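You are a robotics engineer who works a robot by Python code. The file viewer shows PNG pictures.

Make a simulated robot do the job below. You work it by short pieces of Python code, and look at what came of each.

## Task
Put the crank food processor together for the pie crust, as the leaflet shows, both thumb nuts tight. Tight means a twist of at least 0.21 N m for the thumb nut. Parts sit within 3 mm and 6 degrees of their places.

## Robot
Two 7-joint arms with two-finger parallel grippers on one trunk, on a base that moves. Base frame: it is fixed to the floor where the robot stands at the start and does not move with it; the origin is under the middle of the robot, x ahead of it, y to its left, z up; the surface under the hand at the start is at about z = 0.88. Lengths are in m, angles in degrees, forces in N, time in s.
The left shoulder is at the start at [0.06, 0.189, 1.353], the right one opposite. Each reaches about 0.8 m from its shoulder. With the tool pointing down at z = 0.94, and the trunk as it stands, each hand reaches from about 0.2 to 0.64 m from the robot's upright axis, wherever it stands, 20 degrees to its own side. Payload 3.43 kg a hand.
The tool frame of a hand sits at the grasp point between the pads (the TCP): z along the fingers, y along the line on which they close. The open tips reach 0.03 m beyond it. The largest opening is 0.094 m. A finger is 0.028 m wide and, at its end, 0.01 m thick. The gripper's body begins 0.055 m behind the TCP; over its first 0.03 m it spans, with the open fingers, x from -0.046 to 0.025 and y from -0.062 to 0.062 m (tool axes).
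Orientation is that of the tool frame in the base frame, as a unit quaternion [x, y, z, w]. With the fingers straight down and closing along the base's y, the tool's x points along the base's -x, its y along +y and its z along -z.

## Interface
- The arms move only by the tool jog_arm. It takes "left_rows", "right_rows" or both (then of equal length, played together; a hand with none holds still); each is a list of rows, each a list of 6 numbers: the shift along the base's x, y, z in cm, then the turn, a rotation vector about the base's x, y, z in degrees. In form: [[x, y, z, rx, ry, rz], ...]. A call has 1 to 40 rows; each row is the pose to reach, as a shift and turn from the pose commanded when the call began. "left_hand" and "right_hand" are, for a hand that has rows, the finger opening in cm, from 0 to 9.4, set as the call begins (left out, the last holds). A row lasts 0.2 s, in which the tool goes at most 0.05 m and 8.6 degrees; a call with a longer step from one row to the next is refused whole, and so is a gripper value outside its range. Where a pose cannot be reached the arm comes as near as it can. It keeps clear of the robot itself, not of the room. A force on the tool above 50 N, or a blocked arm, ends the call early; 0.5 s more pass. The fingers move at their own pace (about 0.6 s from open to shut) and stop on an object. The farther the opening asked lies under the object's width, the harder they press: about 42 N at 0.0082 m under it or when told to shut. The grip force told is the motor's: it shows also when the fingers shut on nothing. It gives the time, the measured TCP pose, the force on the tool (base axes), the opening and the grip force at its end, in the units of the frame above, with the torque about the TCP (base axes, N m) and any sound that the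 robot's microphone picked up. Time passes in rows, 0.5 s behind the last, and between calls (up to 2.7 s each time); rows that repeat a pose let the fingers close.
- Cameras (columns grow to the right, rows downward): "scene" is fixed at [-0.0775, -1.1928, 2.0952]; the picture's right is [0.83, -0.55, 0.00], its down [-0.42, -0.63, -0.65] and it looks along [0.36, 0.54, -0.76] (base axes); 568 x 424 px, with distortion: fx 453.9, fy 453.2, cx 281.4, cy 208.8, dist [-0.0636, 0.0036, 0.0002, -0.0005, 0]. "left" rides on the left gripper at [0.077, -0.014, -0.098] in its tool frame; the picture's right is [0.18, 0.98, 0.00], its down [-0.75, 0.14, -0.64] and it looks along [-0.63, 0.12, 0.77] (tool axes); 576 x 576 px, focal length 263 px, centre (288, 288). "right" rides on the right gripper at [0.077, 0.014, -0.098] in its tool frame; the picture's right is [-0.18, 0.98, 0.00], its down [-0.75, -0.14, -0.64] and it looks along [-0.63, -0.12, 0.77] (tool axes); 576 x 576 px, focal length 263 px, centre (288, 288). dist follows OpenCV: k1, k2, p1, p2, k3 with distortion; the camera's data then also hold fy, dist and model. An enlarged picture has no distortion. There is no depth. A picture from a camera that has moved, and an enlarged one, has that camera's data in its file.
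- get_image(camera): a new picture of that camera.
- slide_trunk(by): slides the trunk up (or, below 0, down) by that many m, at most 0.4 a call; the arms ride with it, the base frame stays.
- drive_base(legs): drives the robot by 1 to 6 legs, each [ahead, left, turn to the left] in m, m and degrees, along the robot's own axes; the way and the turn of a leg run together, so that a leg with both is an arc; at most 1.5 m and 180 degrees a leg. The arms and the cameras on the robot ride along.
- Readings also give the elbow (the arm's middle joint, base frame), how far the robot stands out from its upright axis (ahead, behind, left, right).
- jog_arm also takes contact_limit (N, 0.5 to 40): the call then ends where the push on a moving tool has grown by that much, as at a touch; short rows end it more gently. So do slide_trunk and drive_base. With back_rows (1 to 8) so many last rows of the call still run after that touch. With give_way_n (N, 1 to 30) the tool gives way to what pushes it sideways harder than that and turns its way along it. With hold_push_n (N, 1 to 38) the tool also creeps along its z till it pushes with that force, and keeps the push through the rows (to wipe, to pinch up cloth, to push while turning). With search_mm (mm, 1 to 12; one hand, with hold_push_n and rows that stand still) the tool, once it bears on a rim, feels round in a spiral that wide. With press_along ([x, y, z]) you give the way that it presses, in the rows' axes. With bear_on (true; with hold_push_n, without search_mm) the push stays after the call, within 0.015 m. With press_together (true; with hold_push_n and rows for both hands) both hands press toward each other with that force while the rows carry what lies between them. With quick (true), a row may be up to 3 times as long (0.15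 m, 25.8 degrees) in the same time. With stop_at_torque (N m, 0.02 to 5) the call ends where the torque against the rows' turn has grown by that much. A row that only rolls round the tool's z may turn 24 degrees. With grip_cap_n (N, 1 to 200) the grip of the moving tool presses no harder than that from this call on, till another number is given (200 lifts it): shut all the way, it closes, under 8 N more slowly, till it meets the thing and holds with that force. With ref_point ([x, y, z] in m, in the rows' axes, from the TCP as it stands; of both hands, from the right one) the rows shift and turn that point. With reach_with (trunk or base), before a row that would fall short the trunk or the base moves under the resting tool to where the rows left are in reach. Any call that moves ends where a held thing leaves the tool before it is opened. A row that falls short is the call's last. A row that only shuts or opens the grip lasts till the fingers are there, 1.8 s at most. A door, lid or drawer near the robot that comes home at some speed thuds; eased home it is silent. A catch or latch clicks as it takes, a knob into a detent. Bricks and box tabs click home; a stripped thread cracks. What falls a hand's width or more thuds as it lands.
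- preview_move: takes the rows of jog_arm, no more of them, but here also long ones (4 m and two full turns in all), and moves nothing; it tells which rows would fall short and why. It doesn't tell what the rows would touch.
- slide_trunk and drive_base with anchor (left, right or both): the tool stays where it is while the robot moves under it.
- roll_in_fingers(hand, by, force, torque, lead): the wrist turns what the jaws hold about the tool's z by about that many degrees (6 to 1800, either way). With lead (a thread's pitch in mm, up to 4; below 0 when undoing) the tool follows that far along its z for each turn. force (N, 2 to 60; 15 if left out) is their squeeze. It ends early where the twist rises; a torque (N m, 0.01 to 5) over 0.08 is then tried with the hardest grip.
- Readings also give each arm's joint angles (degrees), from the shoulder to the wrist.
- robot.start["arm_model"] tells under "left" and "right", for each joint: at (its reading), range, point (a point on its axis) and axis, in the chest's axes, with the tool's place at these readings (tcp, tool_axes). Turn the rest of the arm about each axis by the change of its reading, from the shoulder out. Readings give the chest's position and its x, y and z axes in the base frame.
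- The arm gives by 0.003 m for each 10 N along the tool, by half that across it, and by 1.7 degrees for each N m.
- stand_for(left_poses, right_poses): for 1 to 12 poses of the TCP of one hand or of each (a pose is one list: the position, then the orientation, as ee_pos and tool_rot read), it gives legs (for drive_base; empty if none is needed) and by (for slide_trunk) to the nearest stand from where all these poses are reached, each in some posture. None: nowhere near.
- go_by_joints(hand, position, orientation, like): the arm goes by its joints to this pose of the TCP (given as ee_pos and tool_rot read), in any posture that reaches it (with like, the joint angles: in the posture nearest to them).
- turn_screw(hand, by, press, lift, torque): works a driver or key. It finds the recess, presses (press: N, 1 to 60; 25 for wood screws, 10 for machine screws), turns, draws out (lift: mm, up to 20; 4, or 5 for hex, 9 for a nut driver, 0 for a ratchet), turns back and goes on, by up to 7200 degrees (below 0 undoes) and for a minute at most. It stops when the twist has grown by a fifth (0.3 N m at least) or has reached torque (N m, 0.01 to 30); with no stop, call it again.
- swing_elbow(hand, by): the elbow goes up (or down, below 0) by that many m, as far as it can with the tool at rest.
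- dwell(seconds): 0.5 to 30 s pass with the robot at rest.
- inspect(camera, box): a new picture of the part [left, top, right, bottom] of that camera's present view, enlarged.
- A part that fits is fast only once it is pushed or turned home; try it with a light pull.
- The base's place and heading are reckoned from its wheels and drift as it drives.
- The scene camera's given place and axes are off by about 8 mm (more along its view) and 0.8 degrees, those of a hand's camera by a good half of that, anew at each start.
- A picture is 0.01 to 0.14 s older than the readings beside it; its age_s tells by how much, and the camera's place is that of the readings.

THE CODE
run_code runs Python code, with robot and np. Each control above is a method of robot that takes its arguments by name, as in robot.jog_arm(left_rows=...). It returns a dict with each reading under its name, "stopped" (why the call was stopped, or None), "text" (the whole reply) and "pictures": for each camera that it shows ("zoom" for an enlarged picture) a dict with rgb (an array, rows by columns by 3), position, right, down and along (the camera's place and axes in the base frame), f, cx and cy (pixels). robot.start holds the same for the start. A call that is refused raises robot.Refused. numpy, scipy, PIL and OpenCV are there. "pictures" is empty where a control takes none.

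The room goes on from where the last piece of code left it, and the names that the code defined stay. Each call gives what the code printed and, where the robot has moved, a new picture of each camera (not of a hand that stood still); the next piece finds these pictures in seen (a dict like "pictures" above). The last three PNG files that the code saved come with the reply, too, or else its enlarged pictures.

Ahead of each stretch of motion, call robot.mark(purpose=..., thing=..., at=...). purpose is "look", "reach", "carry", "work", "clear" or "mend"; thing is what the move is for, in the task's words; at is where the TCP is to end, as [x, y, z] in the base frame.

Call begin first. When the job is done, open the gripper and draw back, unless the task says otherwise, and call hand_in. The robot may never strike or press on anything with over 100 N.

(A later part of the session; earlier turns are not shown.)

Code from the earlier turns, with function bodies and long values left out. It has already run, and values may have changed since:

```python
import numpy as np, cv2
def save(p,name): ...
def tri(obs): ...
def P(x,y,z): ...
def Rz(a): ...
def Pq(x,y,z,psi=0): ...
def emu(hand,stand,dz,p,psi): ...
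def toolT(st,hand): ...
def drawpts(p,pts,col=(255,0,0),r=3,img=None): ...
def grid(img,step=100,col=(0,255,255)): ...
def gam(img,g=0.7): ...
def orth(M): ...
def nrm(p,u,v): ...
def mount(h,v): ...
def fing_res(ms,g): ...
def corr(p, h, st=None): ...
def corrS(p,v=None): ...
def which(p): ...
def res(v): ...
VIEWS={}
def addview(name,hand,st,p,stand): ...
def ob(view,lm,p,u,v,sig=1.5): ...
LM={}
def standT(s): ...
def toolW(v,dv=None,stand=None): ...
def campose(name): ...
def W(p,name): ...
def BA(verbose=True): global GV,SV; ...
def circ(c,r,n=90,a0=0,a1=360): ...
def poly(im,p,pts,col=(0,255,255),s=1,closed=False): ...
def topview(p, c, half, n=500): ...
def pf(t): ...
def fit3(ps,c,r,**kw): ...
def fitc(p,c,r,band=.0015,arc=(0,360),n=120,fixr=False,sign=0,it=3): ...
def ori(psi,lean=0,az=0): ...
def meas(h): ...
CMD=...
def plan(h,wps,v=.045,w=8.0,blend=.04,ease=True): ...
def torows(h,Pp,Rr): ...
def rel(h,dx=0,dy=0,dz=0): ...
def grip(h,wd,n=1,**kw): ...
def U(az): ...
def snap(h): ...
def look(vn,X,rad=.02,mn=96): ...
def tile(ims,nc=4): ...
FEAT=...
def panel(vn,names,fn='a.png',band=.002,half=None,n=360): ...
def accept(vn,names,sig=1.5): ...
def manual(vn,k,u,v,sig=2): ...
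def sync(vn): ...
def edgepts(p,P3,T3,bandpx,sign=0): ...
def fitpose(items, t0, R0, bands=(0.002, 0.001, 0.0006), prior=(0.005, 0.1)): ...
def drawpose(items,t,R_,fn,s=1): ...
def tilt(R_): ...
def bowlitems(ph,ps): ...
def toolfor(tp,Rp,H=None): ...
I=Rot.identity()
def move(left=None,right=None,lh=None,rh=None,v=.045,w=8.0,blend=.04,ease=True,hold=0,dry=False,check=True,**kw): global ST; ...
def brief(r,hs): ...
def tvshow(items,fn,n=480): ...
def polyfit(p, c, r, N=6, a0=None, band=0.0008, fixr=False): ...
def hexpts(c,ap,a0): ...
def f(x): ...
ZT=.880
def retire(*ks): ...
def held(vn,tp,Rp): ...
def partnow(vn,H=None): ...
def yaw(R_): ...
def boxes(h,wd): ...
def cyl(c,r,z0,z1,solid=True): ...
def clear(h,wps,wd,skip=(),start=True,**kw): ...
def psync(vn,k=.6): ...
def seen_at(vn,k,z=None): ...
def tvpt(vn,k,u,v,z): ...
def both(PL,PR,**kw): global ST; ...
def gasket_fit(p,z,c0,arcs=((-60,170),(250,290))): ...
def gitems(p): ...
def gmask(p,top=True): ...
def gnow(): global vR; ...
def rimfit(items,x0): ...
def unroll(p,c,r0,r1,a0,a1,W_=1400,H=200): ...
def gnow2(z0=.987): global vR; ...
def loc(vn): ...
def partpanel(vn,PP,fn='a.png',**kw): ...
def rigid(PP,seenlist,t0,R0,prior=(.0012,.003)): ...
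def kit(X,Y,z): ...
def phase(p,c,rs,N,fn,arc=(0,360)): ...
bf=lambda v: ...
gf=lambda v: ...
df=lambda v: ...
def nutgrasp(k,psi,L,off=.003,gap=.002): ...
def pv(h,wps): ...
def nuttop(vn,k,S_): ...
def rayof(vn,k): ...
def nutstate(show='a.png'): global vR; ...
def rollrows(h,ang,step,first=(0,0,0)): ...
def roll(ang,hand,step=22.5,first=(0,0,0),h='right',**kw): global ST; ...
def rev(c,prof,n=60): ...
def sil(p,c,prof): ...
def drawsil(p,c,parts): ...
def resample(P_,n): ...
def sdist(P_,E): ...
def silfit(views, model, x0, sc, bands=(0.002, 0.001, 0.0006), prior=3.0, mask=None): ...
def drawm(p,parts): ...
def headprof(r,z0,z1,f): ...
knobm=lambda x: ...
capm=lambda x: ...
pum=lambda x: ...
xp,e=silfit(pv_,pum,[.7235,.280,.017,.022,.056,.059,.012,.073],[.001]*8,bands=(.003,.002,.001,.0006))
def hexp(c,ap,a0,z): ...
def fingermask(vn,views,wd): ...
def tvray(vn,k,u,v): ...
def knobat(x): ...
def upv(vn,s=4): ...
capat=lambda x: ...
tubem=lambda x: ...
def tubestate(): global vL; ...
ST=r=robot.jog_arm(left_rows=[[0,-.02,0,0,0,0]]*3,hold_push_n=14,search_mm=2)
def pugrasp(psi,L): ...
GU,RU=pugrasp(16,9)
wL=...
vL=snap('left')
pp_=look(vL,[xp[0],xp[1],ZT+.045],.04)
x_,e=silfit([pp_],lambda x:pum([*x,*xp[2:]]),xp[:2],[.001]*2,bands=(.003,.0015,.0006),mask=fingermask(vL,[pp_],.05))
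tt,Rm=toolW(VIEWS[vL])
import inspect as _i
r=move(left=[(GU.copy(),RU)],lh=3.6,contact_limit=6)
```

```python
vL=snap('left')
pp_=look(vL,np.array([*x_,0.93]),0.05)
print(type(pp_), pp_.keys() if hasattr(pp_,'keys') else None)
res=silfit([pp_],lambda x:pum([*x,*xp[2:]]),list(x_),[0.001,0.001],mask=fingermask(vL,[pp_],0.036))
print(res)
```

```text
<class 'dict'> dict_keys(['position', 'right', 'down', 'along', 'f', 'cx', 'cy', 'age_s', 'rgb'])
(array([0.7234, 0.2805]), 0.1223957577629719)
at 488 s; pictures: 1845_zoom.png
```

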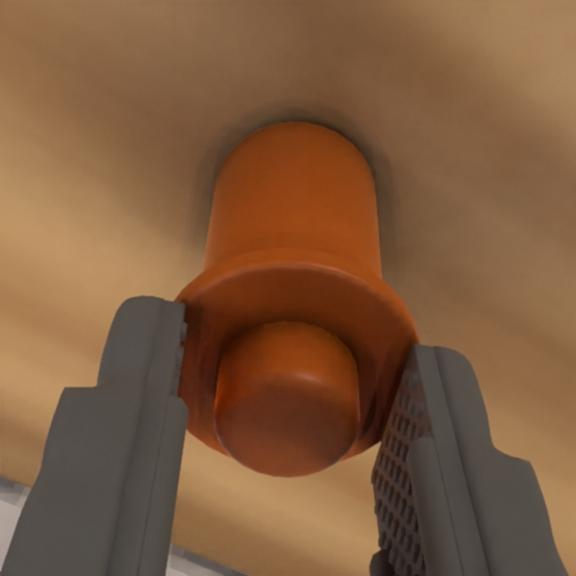

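```python
r=grip('left',0,2)
vL=snap('left')
pp_=look(vL,np.array([*x_,0.93]),0.05)
wd=ST.get('left',{}).get('opening') if isinstance(ST.get('left',None),dict) else None
print([k for k in ST.keys()])
res=silfit([pp_],lambda x:pum([*x,*xp[2:]]),list(res[0]),[0.001,0.001],mask=fingermask(vL,[pp_],0.022))
print(res)
xg=res[0]
HELD=held(vL,[*xg,ZT],I)
print(HELD)
print(toolW(VIEWS[vL]))
```

```text
t=488.3 left pos=[0.7205 0.2786 0.9713] err(mm)=[ 0.2 -0.3 -1. ] rot err=[0.1 0.2 0.1] F=[1.3, -0.6, 1.9] T=[-0.01, -0.02, 0.01] w=0.0217 g=42.2
['stopped', 'text', 'clock', 'left_ee_pos', 'left_tool_rot', 'left_ft_force', 'left_mean force', 'left_wrist_torque', 'left_width', 'left_gripper_force', 'left_joint angles', 'left_elbow', 'right_ee_pos', 'right_tool_rot', 'right_ft_force', 'right_mean force', 'right_wrist_torque', 'right_width', 'right_gripper_force', 'right_joint angles', 'right_elbow', "left joints allow a turn about the tool's z of", 'trunk travel left (down, up)', 'robot x, y, heading', 'stands out', 'chest position', 'chest axes', 'stops so far', 'pictures']
(array([0.7246, 0.2806]), 0.17312269880791448)
(array([ 0.0101, -0.0003,  0.0912]), Rotation.from_matrix(array([[-0.9499, -0.2722, -0.1535],
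                            [-0.2759,  0.9612,  0.0032],
                            [ 0.1467,  0.0454, -0.9881]])))
(array([0.7207, 0.2795, 0.9717]), array([[-0.9499, -0.2759,  0.1467],
       [-0.2722,  0.9612,  0.0454],
       [-0.1535,  0.0032, -0.9881]]))
at 488 s; pictures: scene, left, 1848_zoom.png
```

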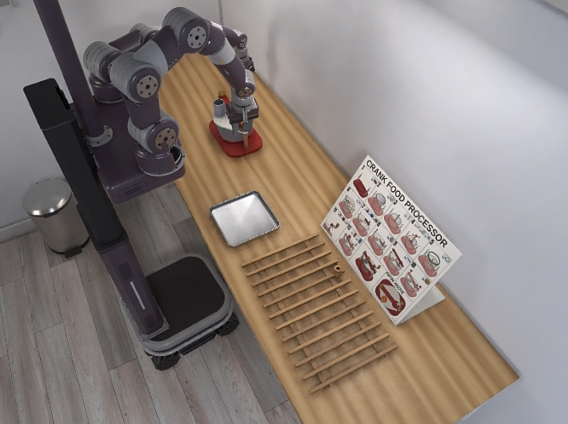

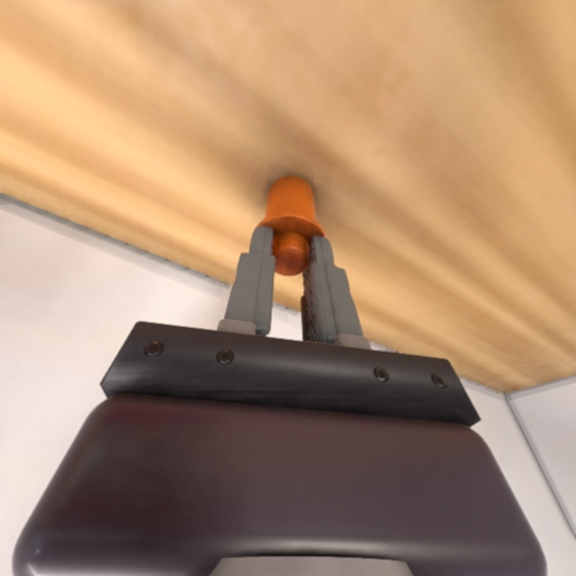

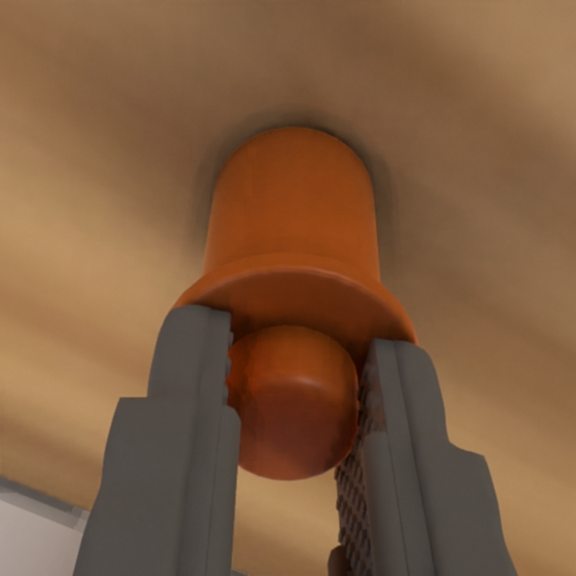

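```python
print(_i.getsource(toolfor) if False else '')
tt=LM['tt']
for yw in (0,-30,-50,-76):
    P,Rr=toolfor(np.array([tt[0],tt[1],tt[2]+0.012]),Rz(yw))
    P2,_=toolfor(np.array([tt[0],tt[1],tt[2]-0.0544]),Rz(yw))
    up1=CMD['left'][0]+np.array([-0.01,-0.005,0.12])
    mid=np.array([0.64,0.215,P[2]+0.008])
    wps=[(up1,None,0.06),(mid,Rz(yw*0.6)*RU,0.06),(P,Rr)]
    print(yw,P,P2)
    try:
        print(pv('left',wps+[(P2,Rr)]))
    except Exception as e: print(e)
    print(clear('left',wps+[(P2,Rr)],0.022))
print(ST['left_joint angles'], meas('right')[0])
```

```text
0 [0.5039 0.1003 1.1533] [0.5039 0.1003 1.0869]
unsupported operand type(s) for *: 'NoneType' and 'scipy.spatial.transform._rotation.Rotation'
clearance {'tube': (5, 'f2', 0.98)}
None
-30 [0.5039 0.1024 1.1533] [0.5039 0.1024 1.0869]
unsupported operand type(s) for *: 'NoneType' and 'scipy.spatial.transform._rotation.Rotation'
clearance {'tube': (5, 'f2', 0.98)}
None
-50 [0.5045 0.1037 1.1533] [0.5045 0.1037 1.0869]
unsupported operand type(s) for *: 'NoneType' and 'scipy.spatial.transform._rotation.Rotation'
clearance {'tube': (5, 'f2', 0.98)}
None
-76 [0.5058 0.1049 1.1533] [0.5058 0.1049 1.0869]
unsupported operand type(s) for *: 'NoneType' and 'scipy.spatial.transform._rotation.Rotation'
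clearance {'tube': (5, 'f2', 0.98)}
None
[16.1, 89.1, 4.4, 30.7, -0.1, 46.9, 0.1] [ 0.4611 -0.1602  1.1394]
at 488 s; pictures: none, as the robot has not moved
```

```python
for yw in (0,-30,-50,-76):
    P,Rr=toolfor(np.array([tt[0],tt[1],tt[2]+0.012]),Rz(yw))
    P2,_=toolfor(np.array([tt[0],tt[1],tt[2]-0.0544]),Rz(yw))
    up1=CMD['left'][0]+np.array([-0.01,-0.005,0.12])
    mid=np.array([0.64,0.215,P[2]+0.008])
    wps=[(up1,RU),(mid,Rz(yw*0.6)*RU),(P,Rr)]
    print(yw)
    for w_ in (wps,wps+[(P2,Rr)]):
        try:
            print(pv('left',w_))
        except Exception as e: print(e)
```

```text
0
every row is in reach
every row is in reach
-30
every row is in reach
every row is in reach
-50
every row is in reach
every row is in reach
-76
every row is in reach
every row is in reach
at 488 s; pictures: scene
```

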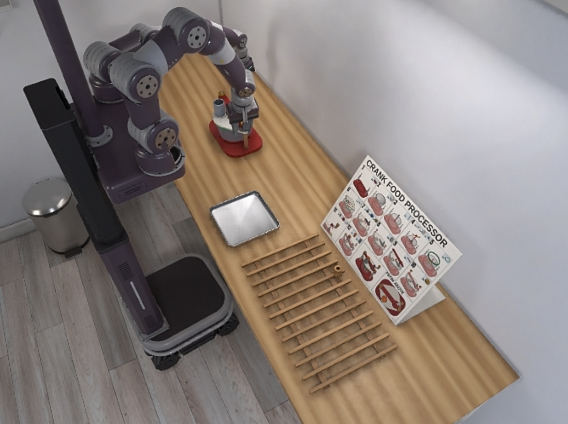

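```python
yw=-76
P,Rr=toolfor(np.array([tt[0],tt[1],tt[2]+0.012]),Rz(yw))
up1=CMD['left'][0]+np.array([-0.012,-0.006,0.125])
mid=np.array([0.64,0.215,P[2]+0.006])
robot.mark(purpose='carry',thing='pusher',at=[float(v) for v in P])
r=move(left=[(up1,Rz(-15)*RU,0.06),(mid,Rz(yw*0.6)*RU,0.06),(P,Rr)])
print(ST['left_joint angles'])
vL=snap('left')
panel(vL,['stud2','tt','stud1','bc'],'a.png')
```

```text
t=491.2 left pos=[0.5068 0.1056 1.1542] err(mm)=[1.1 0.7 0.9] rot err=[ 0.1  0.1 -0.1] F=[0.2, -0.2, -0.4] T=[-0.03, 0.04, 0.02] w=0.0217 g=41.7
[2.9, 11.8, 36.7, 102.0, 17.5, 26.4, -78.3]
L142 stud2 d(mm) [-0.79  1.18] r 2.99 e 0.0
L142 tt d(mm) [-0.61  1.28] r 21.0 e 0.04
L142 stud1 d(mm) [-1.53 -1.42] r 2.96 e 0.15
L142 bc d(mm) [1.87 1.53] r 6.63 e 0.14
at 491 s; pictures: scene, left, a.png
```

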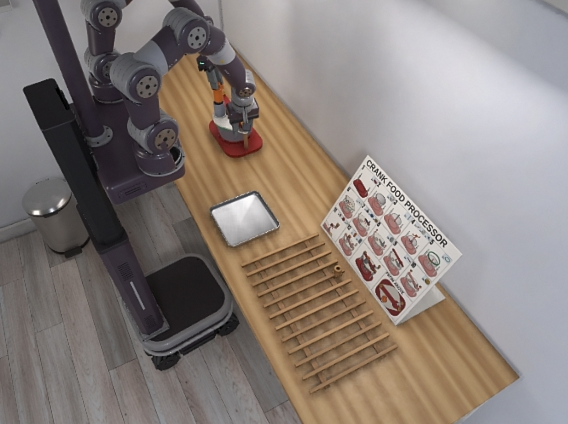

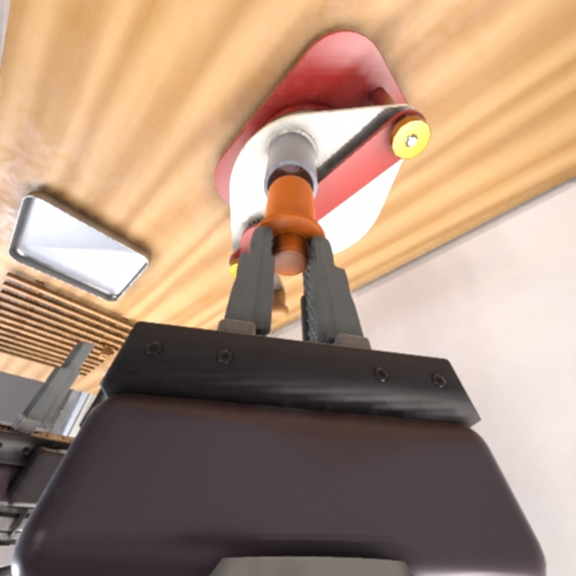

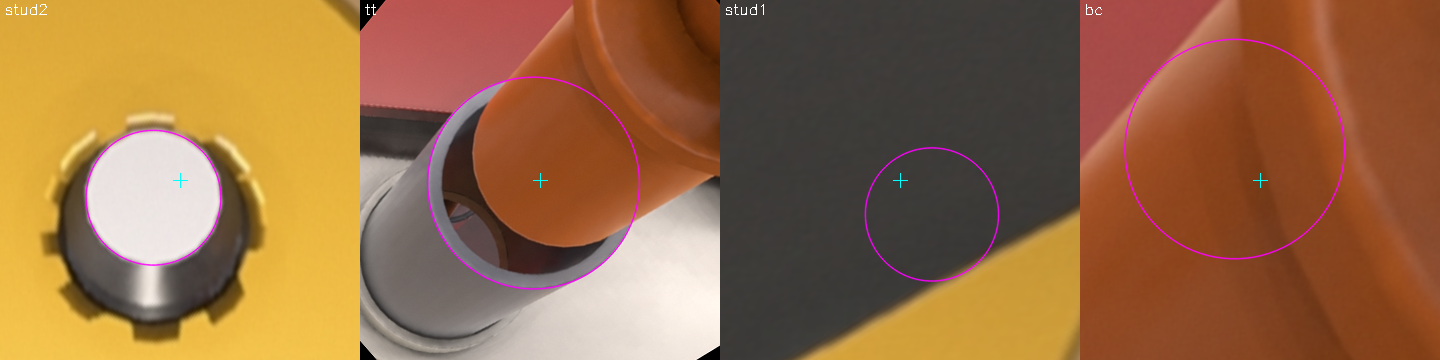

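```python
accept(vL,['stud2','tt']); print(loc(vL))
pn=partnow(vL); print(pn[0], tilt(pn[1]) if callable(tilt) else '')
print('offset mm', (pn[0]-tt)*1000)
vR=snap('right')
panel(vR,['stud1','bc','tt'],'b.png')
pR=look(vR,np.array([tt[0],tt[1],1.075]),0.06)
pL=look(vL,np.array([tt[0],tt[1],1.075]),0.05)
save(pR['rgb'],'c.png') if True else None
```

```text
loc L142 [ 0.47 -1.08  0.36 -0.33 -0.3  -0.32] res [0.4 0.1]
None
[0.5087 0.1013 1.0623] [ 0.1  -0.02]
offset mm [ 0.8464 -0.154  12.723 ]
R143 stud1 d(mm) [0.32 1.6 ] r 2.99 e 0.0
R143 bc d(mm) [-0.16  0.92] r 6.27 e 0.06
R143 tt d(mm) [-1.14 -0.07] r 21.02 e 0.16
at 491 s; pictures: b.png, c.png
```

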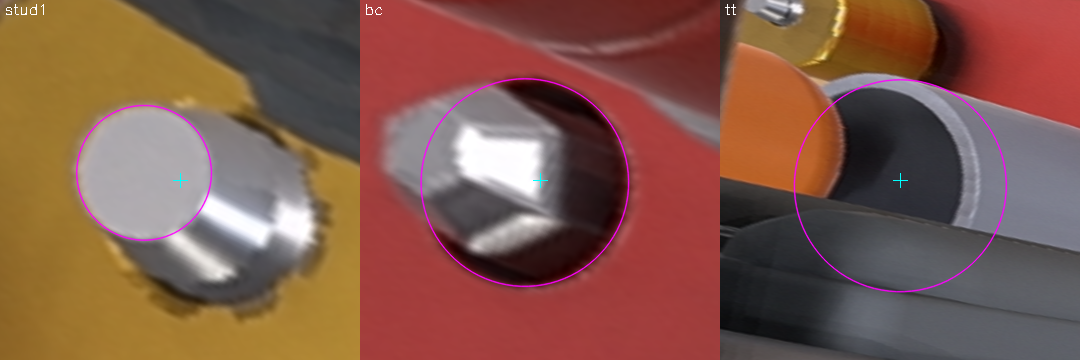

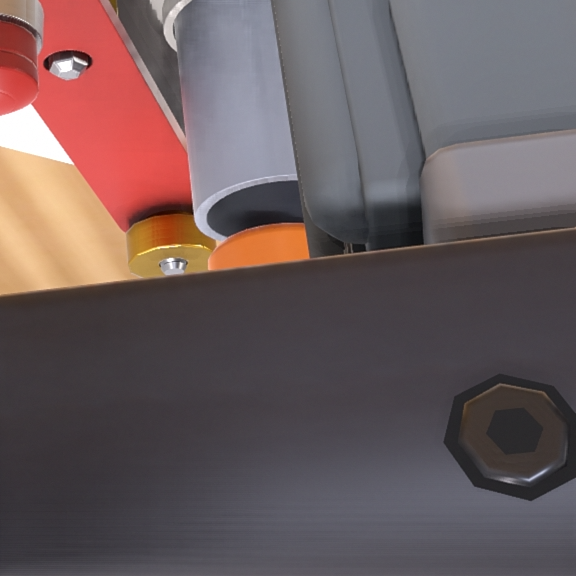

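```python
pL=look(vL,np.array([tt[0],tt[1],1.062]),0.035)
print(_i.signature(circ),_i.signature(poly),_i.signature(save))
from PIL import Image, ImageDraw
def prj(p,X):
    d=np.asarray(X)-np.array(p['position'])
    z=d@np.array(p['along'])
    return np.stack([p['cx']+p['f']*(d@np.array(p['right']))/z,p['cy']+p['f']*(d@np.array(p['down']))/z],-1)
def ring(c,r,n=90):
    a=np.linspace(0,2*np.pi,n); return np.array(c)+np.stack([r*np.cos(a),r*np.sin(a),0*a],1)
im=Image.fromarray(np.asarray(pL['rgb']).astype('uint8')).resize((1152,1152)); d=ImageDraw.Draw(im)
for c,rr,col in [(tt,0.021,'magenta'),(tt,0.018,'cyan'),(pn[0],0.0167,'lime'),(pn[0]+[0,0,0.0544],0.0225,'yellow')]:
    uv=prj(pL,ring(c,rr))*2+0.5
    d.line([tuple(q) for q in uv],fill=col,width=1)
im.save('a.png')
```

```text
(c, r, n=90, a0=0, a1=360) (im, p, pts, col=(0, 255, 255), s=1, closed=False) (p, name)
at 491 s; pictures: a.png
```

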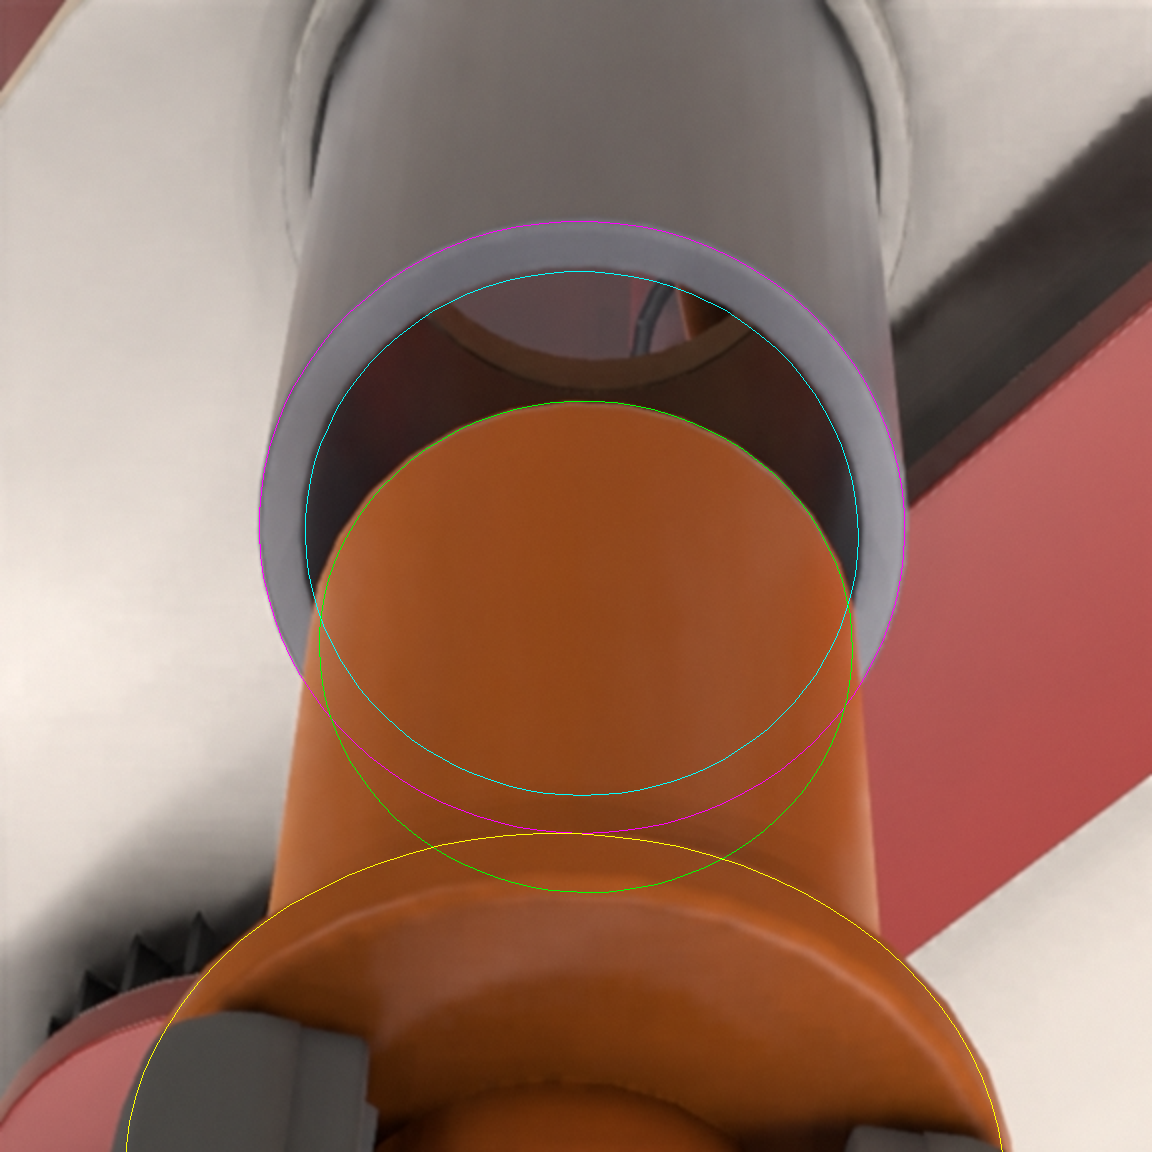

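```python
c0=CMD['left'][0].copy()
a1=c0+np.array([-0.0005,0.0001,-0.008]); a2=c0+np.array([-0.0005,0.0001,-0.0685])
robot.mark(purpose='carry',thing='pusher',at=[float(v) for v in a2])
r=move(left=[(a1,None,0.003),(a2,None)],contact_limit=4)
print(ST['stopped'])
print(ST['text'][:600])
vL=snap('left')
panel(vL,['stud2'],'a.png')
pn=partnow(vL); print(pn[0])
```

```text
t=492.4 left pos=[0.5069 0.1052 1.1437] err(mm)=[ 1.4  0.3 -0. ] rot err=[0.2 0.1 0. ] F=[-0.7, 0.5, 0.8] T=[0.07, 0.03, 0.03] w=0.0217 g=41.9
  stopped in row 1 (left hand): the force on the tool changed by as much as was asked; the commanded pose now lies on the row's line, as far along as the tool got
stopped in row 1 (left hand): the force on the tool changed by as much as was asked; the commanded pose now lies on the row's line, as far along as the tool got
clock: 492.4
left_ee_pos: [0.5045, 0.1054, 1.1437]
left_tool_rot: [0.497, 0.864, -0.036, 0.066]
left_ft_force: [-0.7, 0.5, 0.8]
left_wrist_torque: [0.07, 0.03, 0.03]
left_width: 0.0217
left_gripper_force: 41.9
left_joint angles: [2.7, 12.8, 37.8, 101.6, 18.2, 24.6, -79.0]
left_elbow: [0.3297, 0.1232, 1.5695]
right_ee_pos: [0.4593, -0.1604, 1.1394]
right_tool_rot: [-0.623, 0.771, 0.082, 0.102]
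right_ft_force: [0.0, -0.1, -0.5]
right_wrist_torque: [0.01, -0.01, 0.01]
right_width: 0.0358
right_gripper_force: 0.1
right_joint angles: [-9.7, -3.5, 59.4, 95.6, 32.8, 26.3, -97.4]
right_elbow: [0.2899,
L144 stud2 d(mm) [-0.    1.02] r 3.0 e 0.0
[0.5081 0.1022 1.0509]
at 492 s; pictures: scene, left, a.png
```

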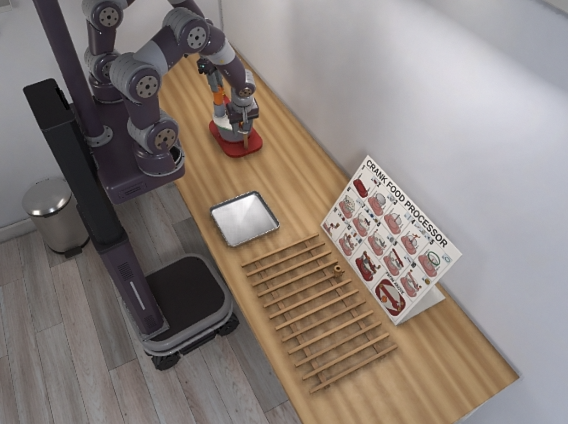

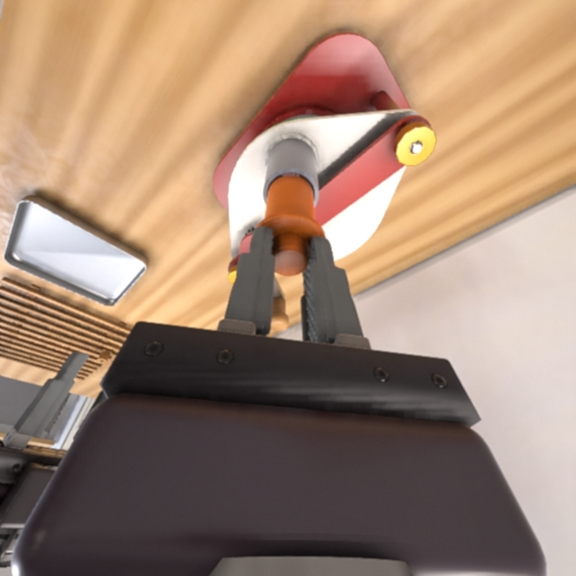

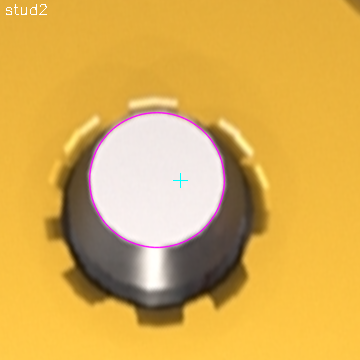

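```python
panel(vL,['stud2','tt'],'b.png')
accept(vL,['stud2','tt']); loc(vL)
pn=partnow(vL); print(pn[0],(pn[0]-tt)*1000)
pL=look(vL,np.array([tt[0],tt[1],1.052]),0.03)
im=Image.fromarray(np.asarray(pL['rgb']).astype('uint8')).resize((1152,1152)); d=ImageDraw.Draw(im)
for c,rr,col in [(tt,0.021,'magenta'),(tt,0.018,'cyan'),(pn[0],0.0167,'lime')]:
    uv=prj(pL,ring(c,rr))*2+0.5
    d.line([tuple(q) for q in uv],fill=col,width=1)
im.save('a.png')
vR=snap('right')
pR=look(vR,np.array([tt[0],tt[1],1.052]),0.03)
save(pR,'c.png')
```

```text
L144 stud2 d(mm) [-0.    1.02] r 3.0 e 0.0
L144 tt d(mm) [ 1.55 -1.57] r 21.11 e 0.14
loc L144 [ 0.11 -0.52 -1.45 -0.11 -0.49 -1.78] res [3.1 7.7]
[0.5082 0.1017 1.0495] [ 0.4384  0.2622 -0.1026]
at 492 s; pictures: b.png, a.png, c.png
```

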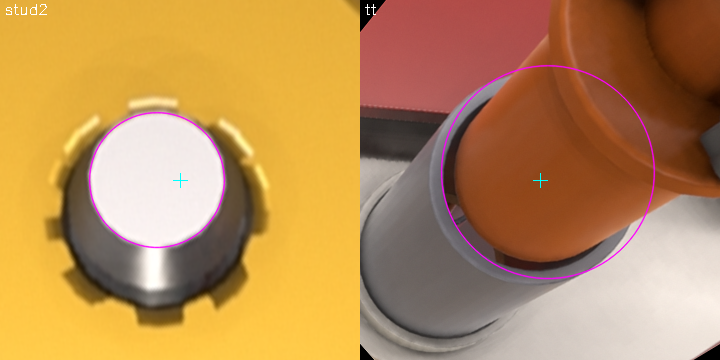

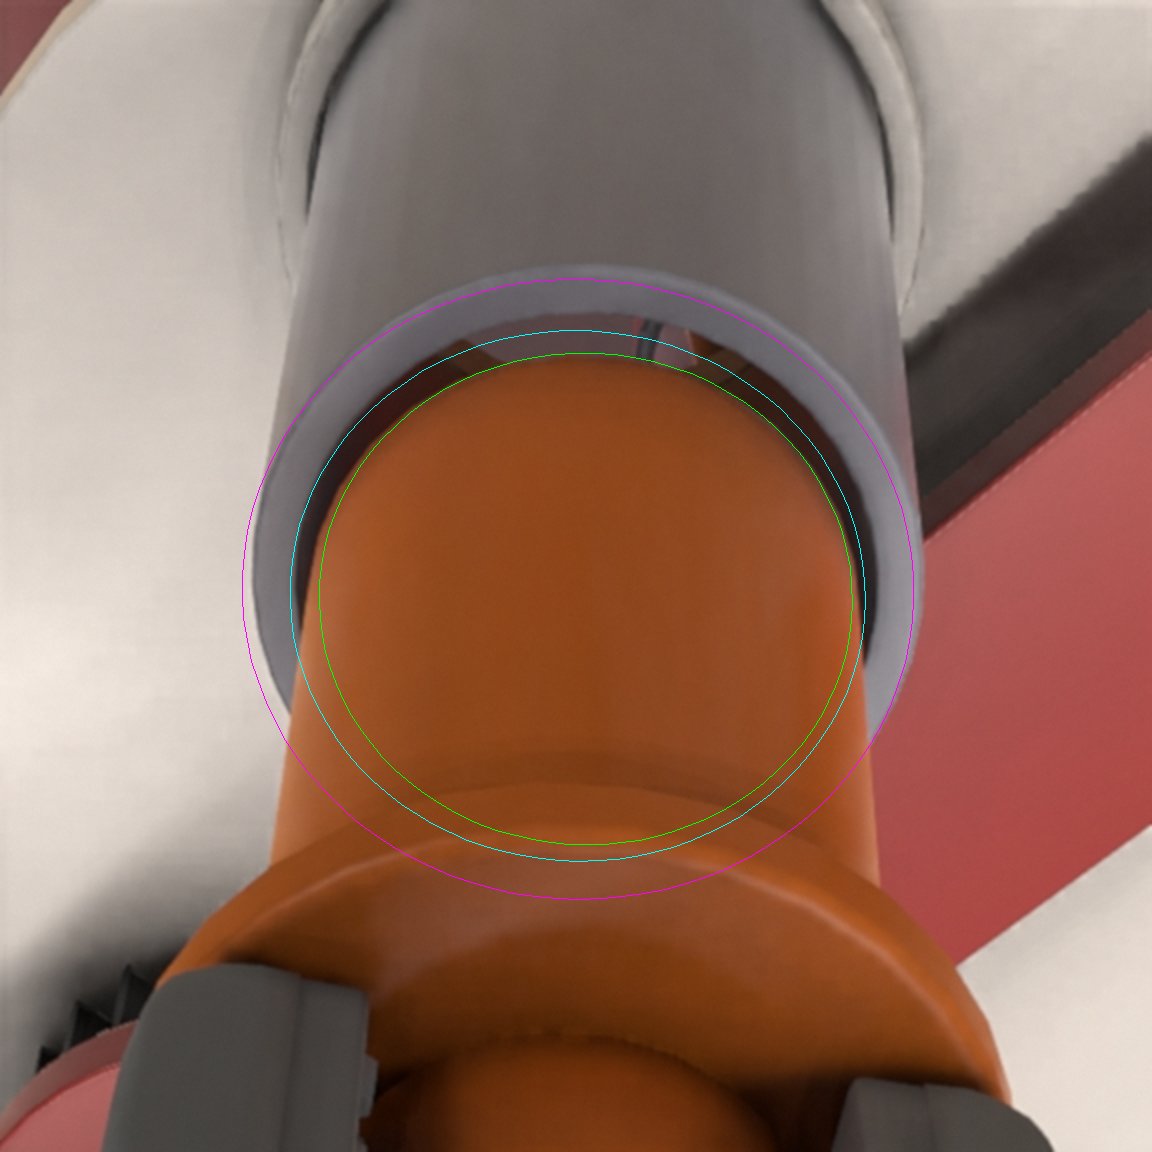

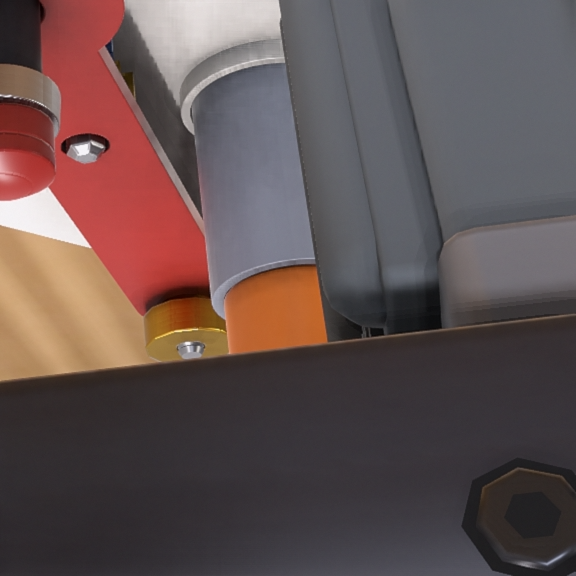

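```python
c0=CMD['left'][0].copy()
sh=np.array([-0.0007,0.0011,0.0])
a1=c0+sh+np.array([0,0,0.0003]); a2=c0+sh+np.array([0,0,-0.058])
robot.mark(purpose='carry',thing='pusher',at=[float(v) for v in a2])
r=move(left=[(a1,None,0.0002),(a2,None)],contact_limit=5)
print(ST['stopped'])
vL=snap('left')
panel(vL,['stud2'],'a.png')
accept(vL,['stud2']); loc(vL)
pn=partnow(vL); print(pn[0])
```

```text
t=495.6 left pos=[0.5056 0.1052 1.0875] err(mm)=[ 0.8 -0.8 -0. ] rot err=[ 0.1  0.2 -0. ] F=[-1.8, 1.8, 0.8] T=[0.06, 0.04, -0.01] w=0.0217 g=41.5
  stopped in row 3 (left hand): the force on the tool changed by as much as was asked; the commanded pose now lies on the row's line, as far along as the tool got
stopped in row 3 (left hand): the force on the tool changed by as much as was asked; the commanded pose now lies on the row's line, as far along as the tool got
L146 stud2 d(mm) [-0.62  1.21] r 2.98 e 0.03
loc L146 [ 0.34 -1.14  0.27 -0.13 -0.14 -0.29] res [0.3]
[0.5081 0.1017 0.9962]
at 496 s; pictures: scene, left, a.png
```

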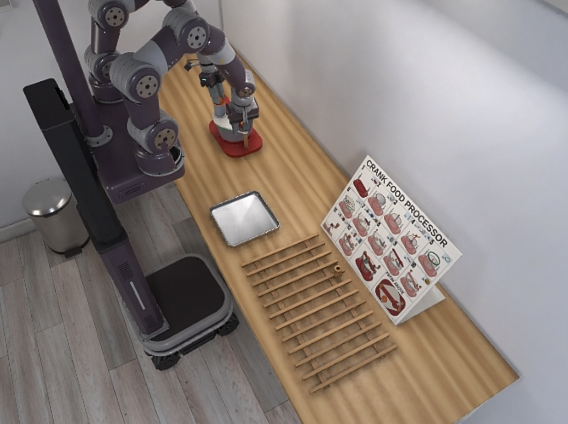

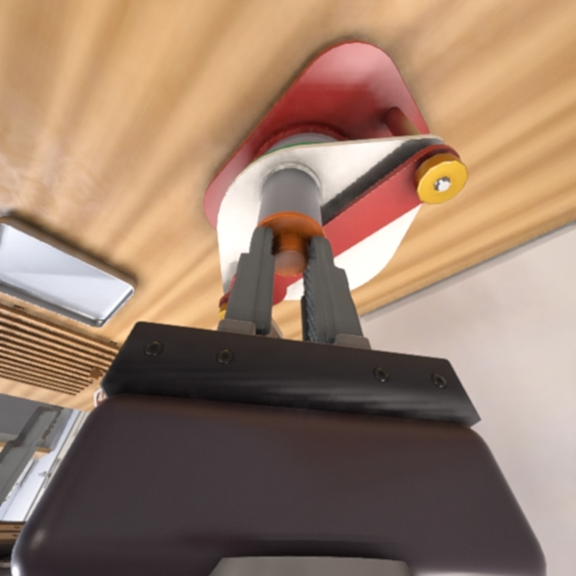

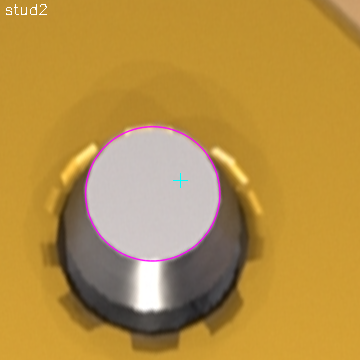

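```python
vR=snap('right')
pR=look(vR,np.array([tt[0],tt[1],1.05]),0.03)
save(pR,'c.png')
pL=look(vL,np.array([tt[0],tt[1],1.045]),0.035)
save(pL,'b.png')
pS=look('S',np.array([0.54,0.06,1.03]),0.12)
save(pS,'a.png')
```

```text
at 496 s; pictures: c.png, b.png, a.png
```

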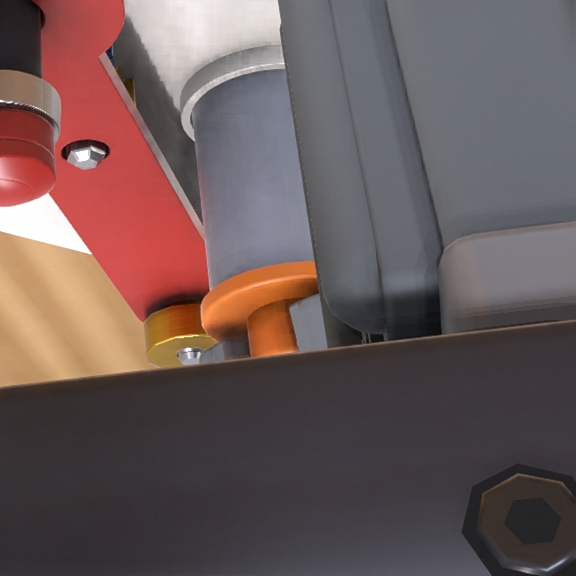

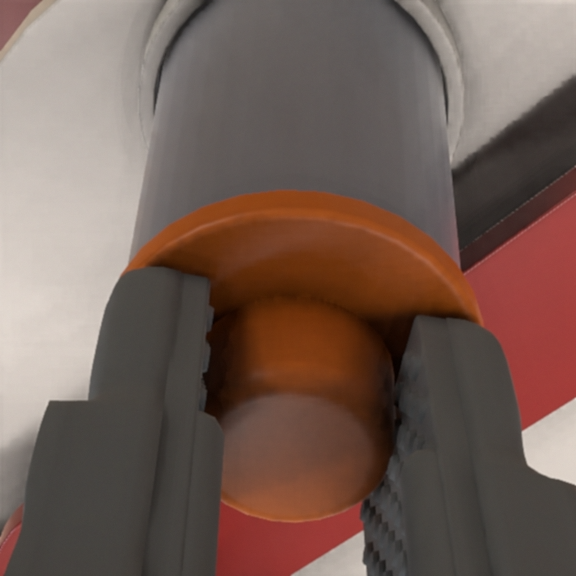

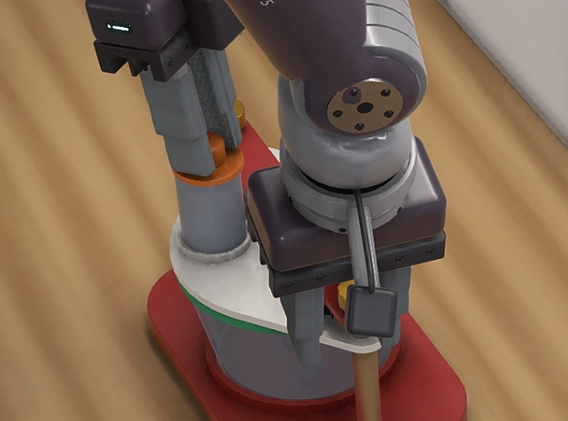

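```python
z=robot.inspect(camera='scene',box=[318,150,468,326])
p=z['pictures']['zoom']; Image.fromarray(np.asarray(p['rgb']).astype('uint8')).resize((p['rgb'].shape[1]*2,p['rgb'].shape[0]*2),Image.LANCZOS).save('a.png')
z=robot.inspect(camera='scene',box=[345,235,445,325])
p=z['pictures']['zoom']; Image.fromarray(np.asarray(p['rgb']).astype('uint8')).resize((p['rgb'].shape[1]*2,p['rgb'].shape[0]*2),Image.LANCZOS).save('b.png')
import os; print([f for f in os.listdir('.') if 'leaf' in f.lower()][:20])
```

```text
['leaf.png']
at 496 s; pictures: a.png, b.png
```

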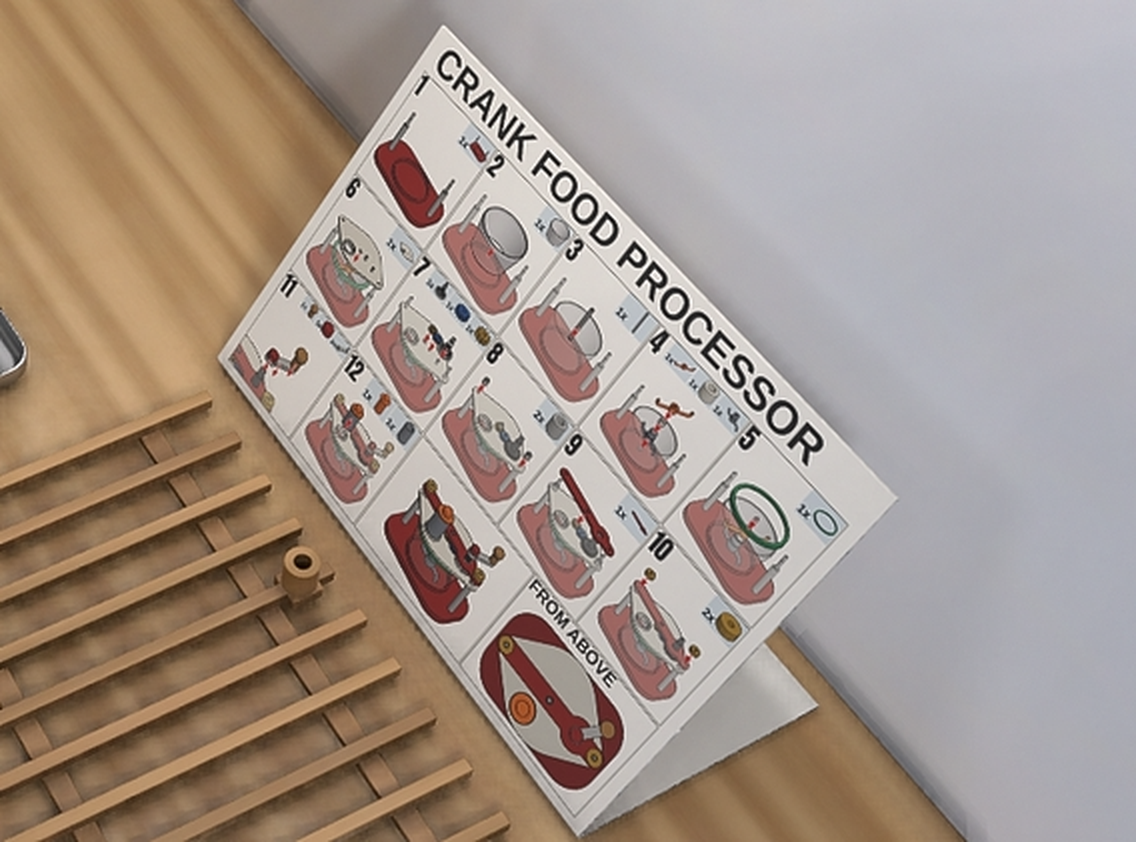

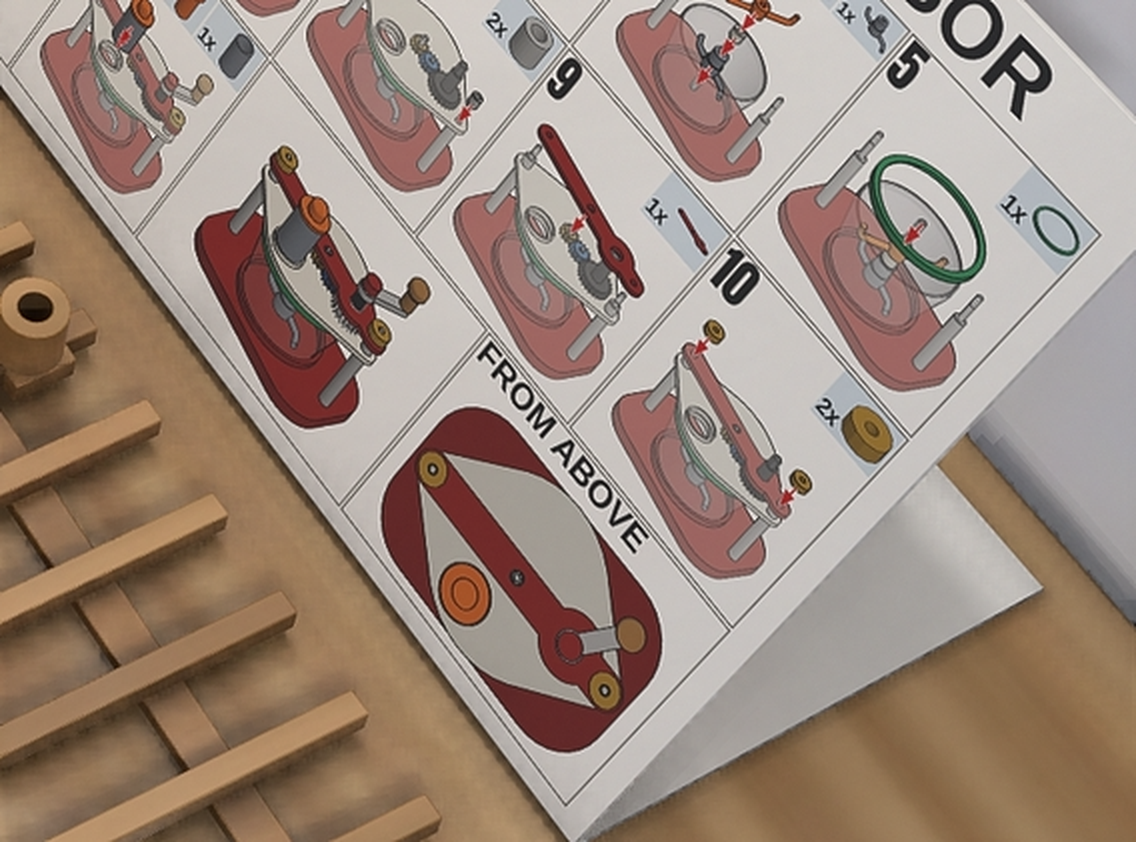

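```python
c0,R0=CMD['left']
e1=c0+np.array([-0.001,0.002,0.045]); e2=np.array([0.485,0.20,1.17])
print(pv('left',[(e1,R0),(e2,R0)])); clear('left',[(e1,R0),(e2,R0)],0.04)
robot.mark(purpose='clear',thing='pusher',at=[float(v) for v in e2])
r=grip('left',4.0,1)
r=move(left=[(e1,None,0.025),(e2,None)])
vL=snap('left')
panel(vL,['stud2','stud1','bc'],'a.png')
pL=look(vL,np.array([0.54,0.07,1.03]),0.11); save(pL,'b.png')
vR=snap('right')
pR=look(vR,np.array([0.55,0.02,1.03]),0.08); save(pR,'c.png')
```

```text
every row is in reach
clearance {'tube': (14, 'f2', 0.0)}
t=496.1 left pos=[0.5073 0.1056 1.0875] err(mm)=[ 2.5 -0.4 -0. ] rot err=[ 0.2  0.3 -0. ] F=[0.6, 0.5, 0.5] T=[-0.04, -0.01, 0.0] w=0.04 g=0.0
t=497.6 left pos=[0.4878 0.2002 1.1723] err(mm)=[2.8 0.2 2.3] rot err=[-0.   0.2 -0. ] F=[0.7, 0.0, 0.5] T=[-0.02, 0.0, 0.01] w=0.04 g=0.0
L148 stud2 d(mm) [-0.17  0.86] r 3.03 e 0.04
L148 stud1 d(mm) [1.06 1.59] r 2.89 e 0.17
L148 bc d(mm) [-0.08  1.07] r 6.23 e 0.0
at 498 s; pictures: scene, left, a.png, b.png, c.png
```

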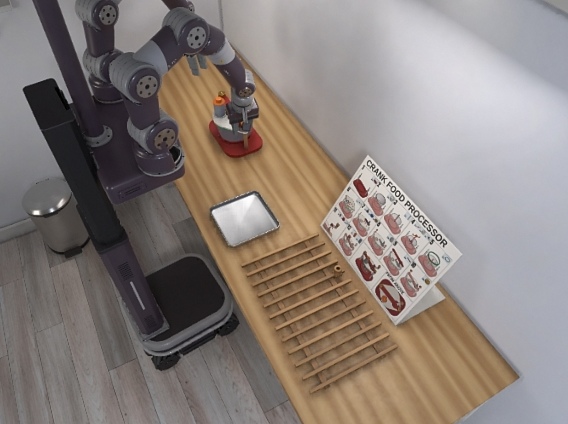

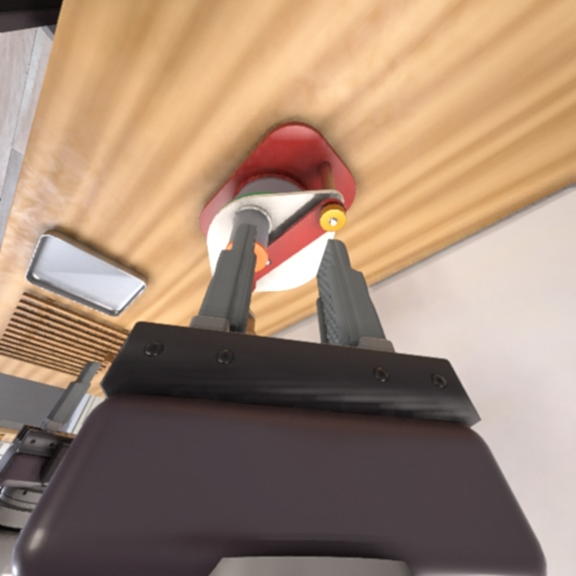

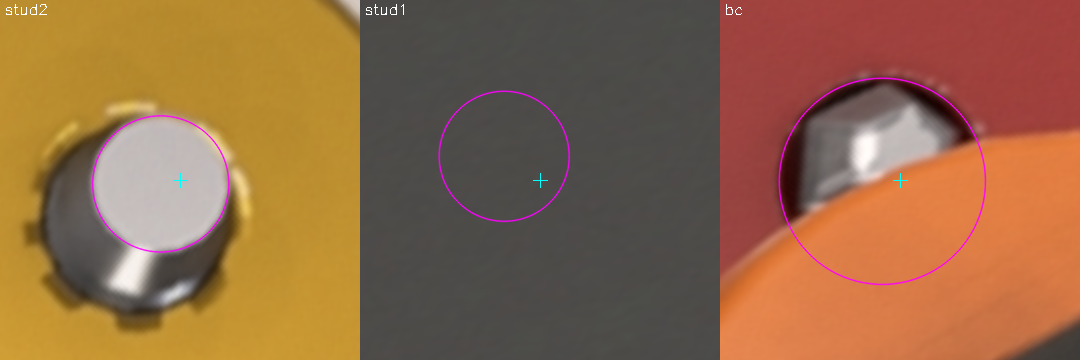

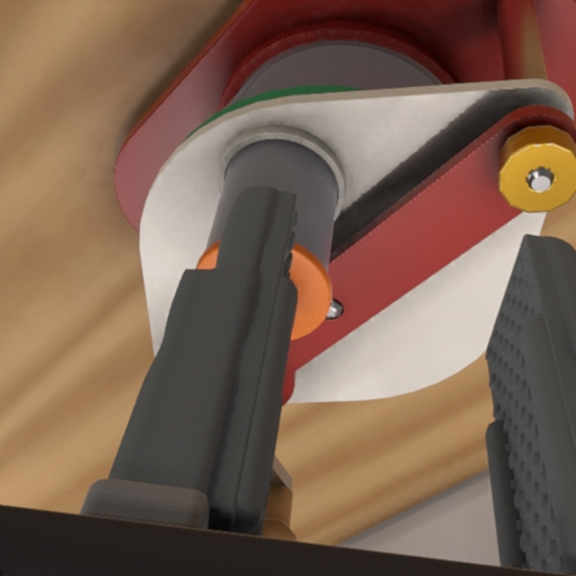

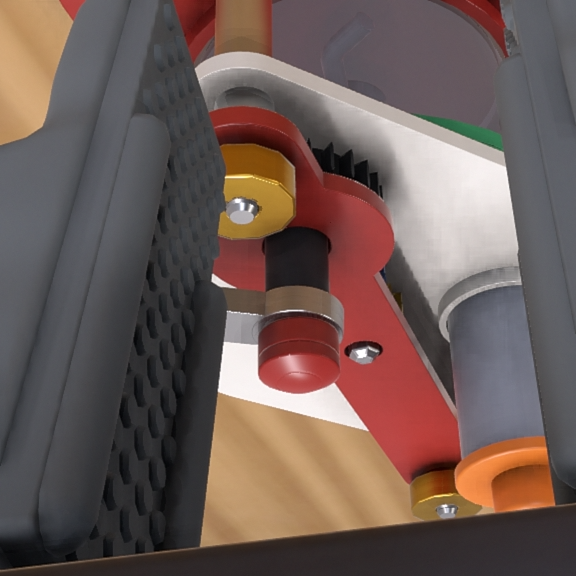

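```python
c0,R0=CMD['right']
e=c0+np.array([-0.012,-0.04,0.0])
print(pv('right',[(e,R0)]))
robot.mark(purpose='clear',thing='crank food processor',at=[float(v) for v in e])
r=move(right=[(e,None)],rh=8.5)
vR=snap('right')
panel(vR,['stud1','stud2','bc'],'a.png')
pR=look(vR,np.array([0.555,0.03,1.02]),0.10); save(pR,'b.png')
pR2=look(vR,np.array([0.57,-0.005,1.05]),0.045); save(pR2,'c.png')
```

```text
every row is in reach
t=498.6 right pos=[ 0.4501 -0.2012  1.14  ] err(mm)=[ 2.1 -1.2  0. ] rot err=[ 0.1  0.  -0.3] F=[0.2, -0.4, -0.7] T=[0.01, -0.01, 0.01] w=0.085 g=0.0
R150 stud1 d(mm) [0.71 0.52] r 3.0 e 0.04
R150 stud2 d(mm) [ 0.85 -0.02] r 3.25 e 0.22
R150 bc d(mm) [ 0.29 -0.49] r 6.26 e 0.08
at 499 s; pictures: scene, right, a.png, b.png, c.png
```

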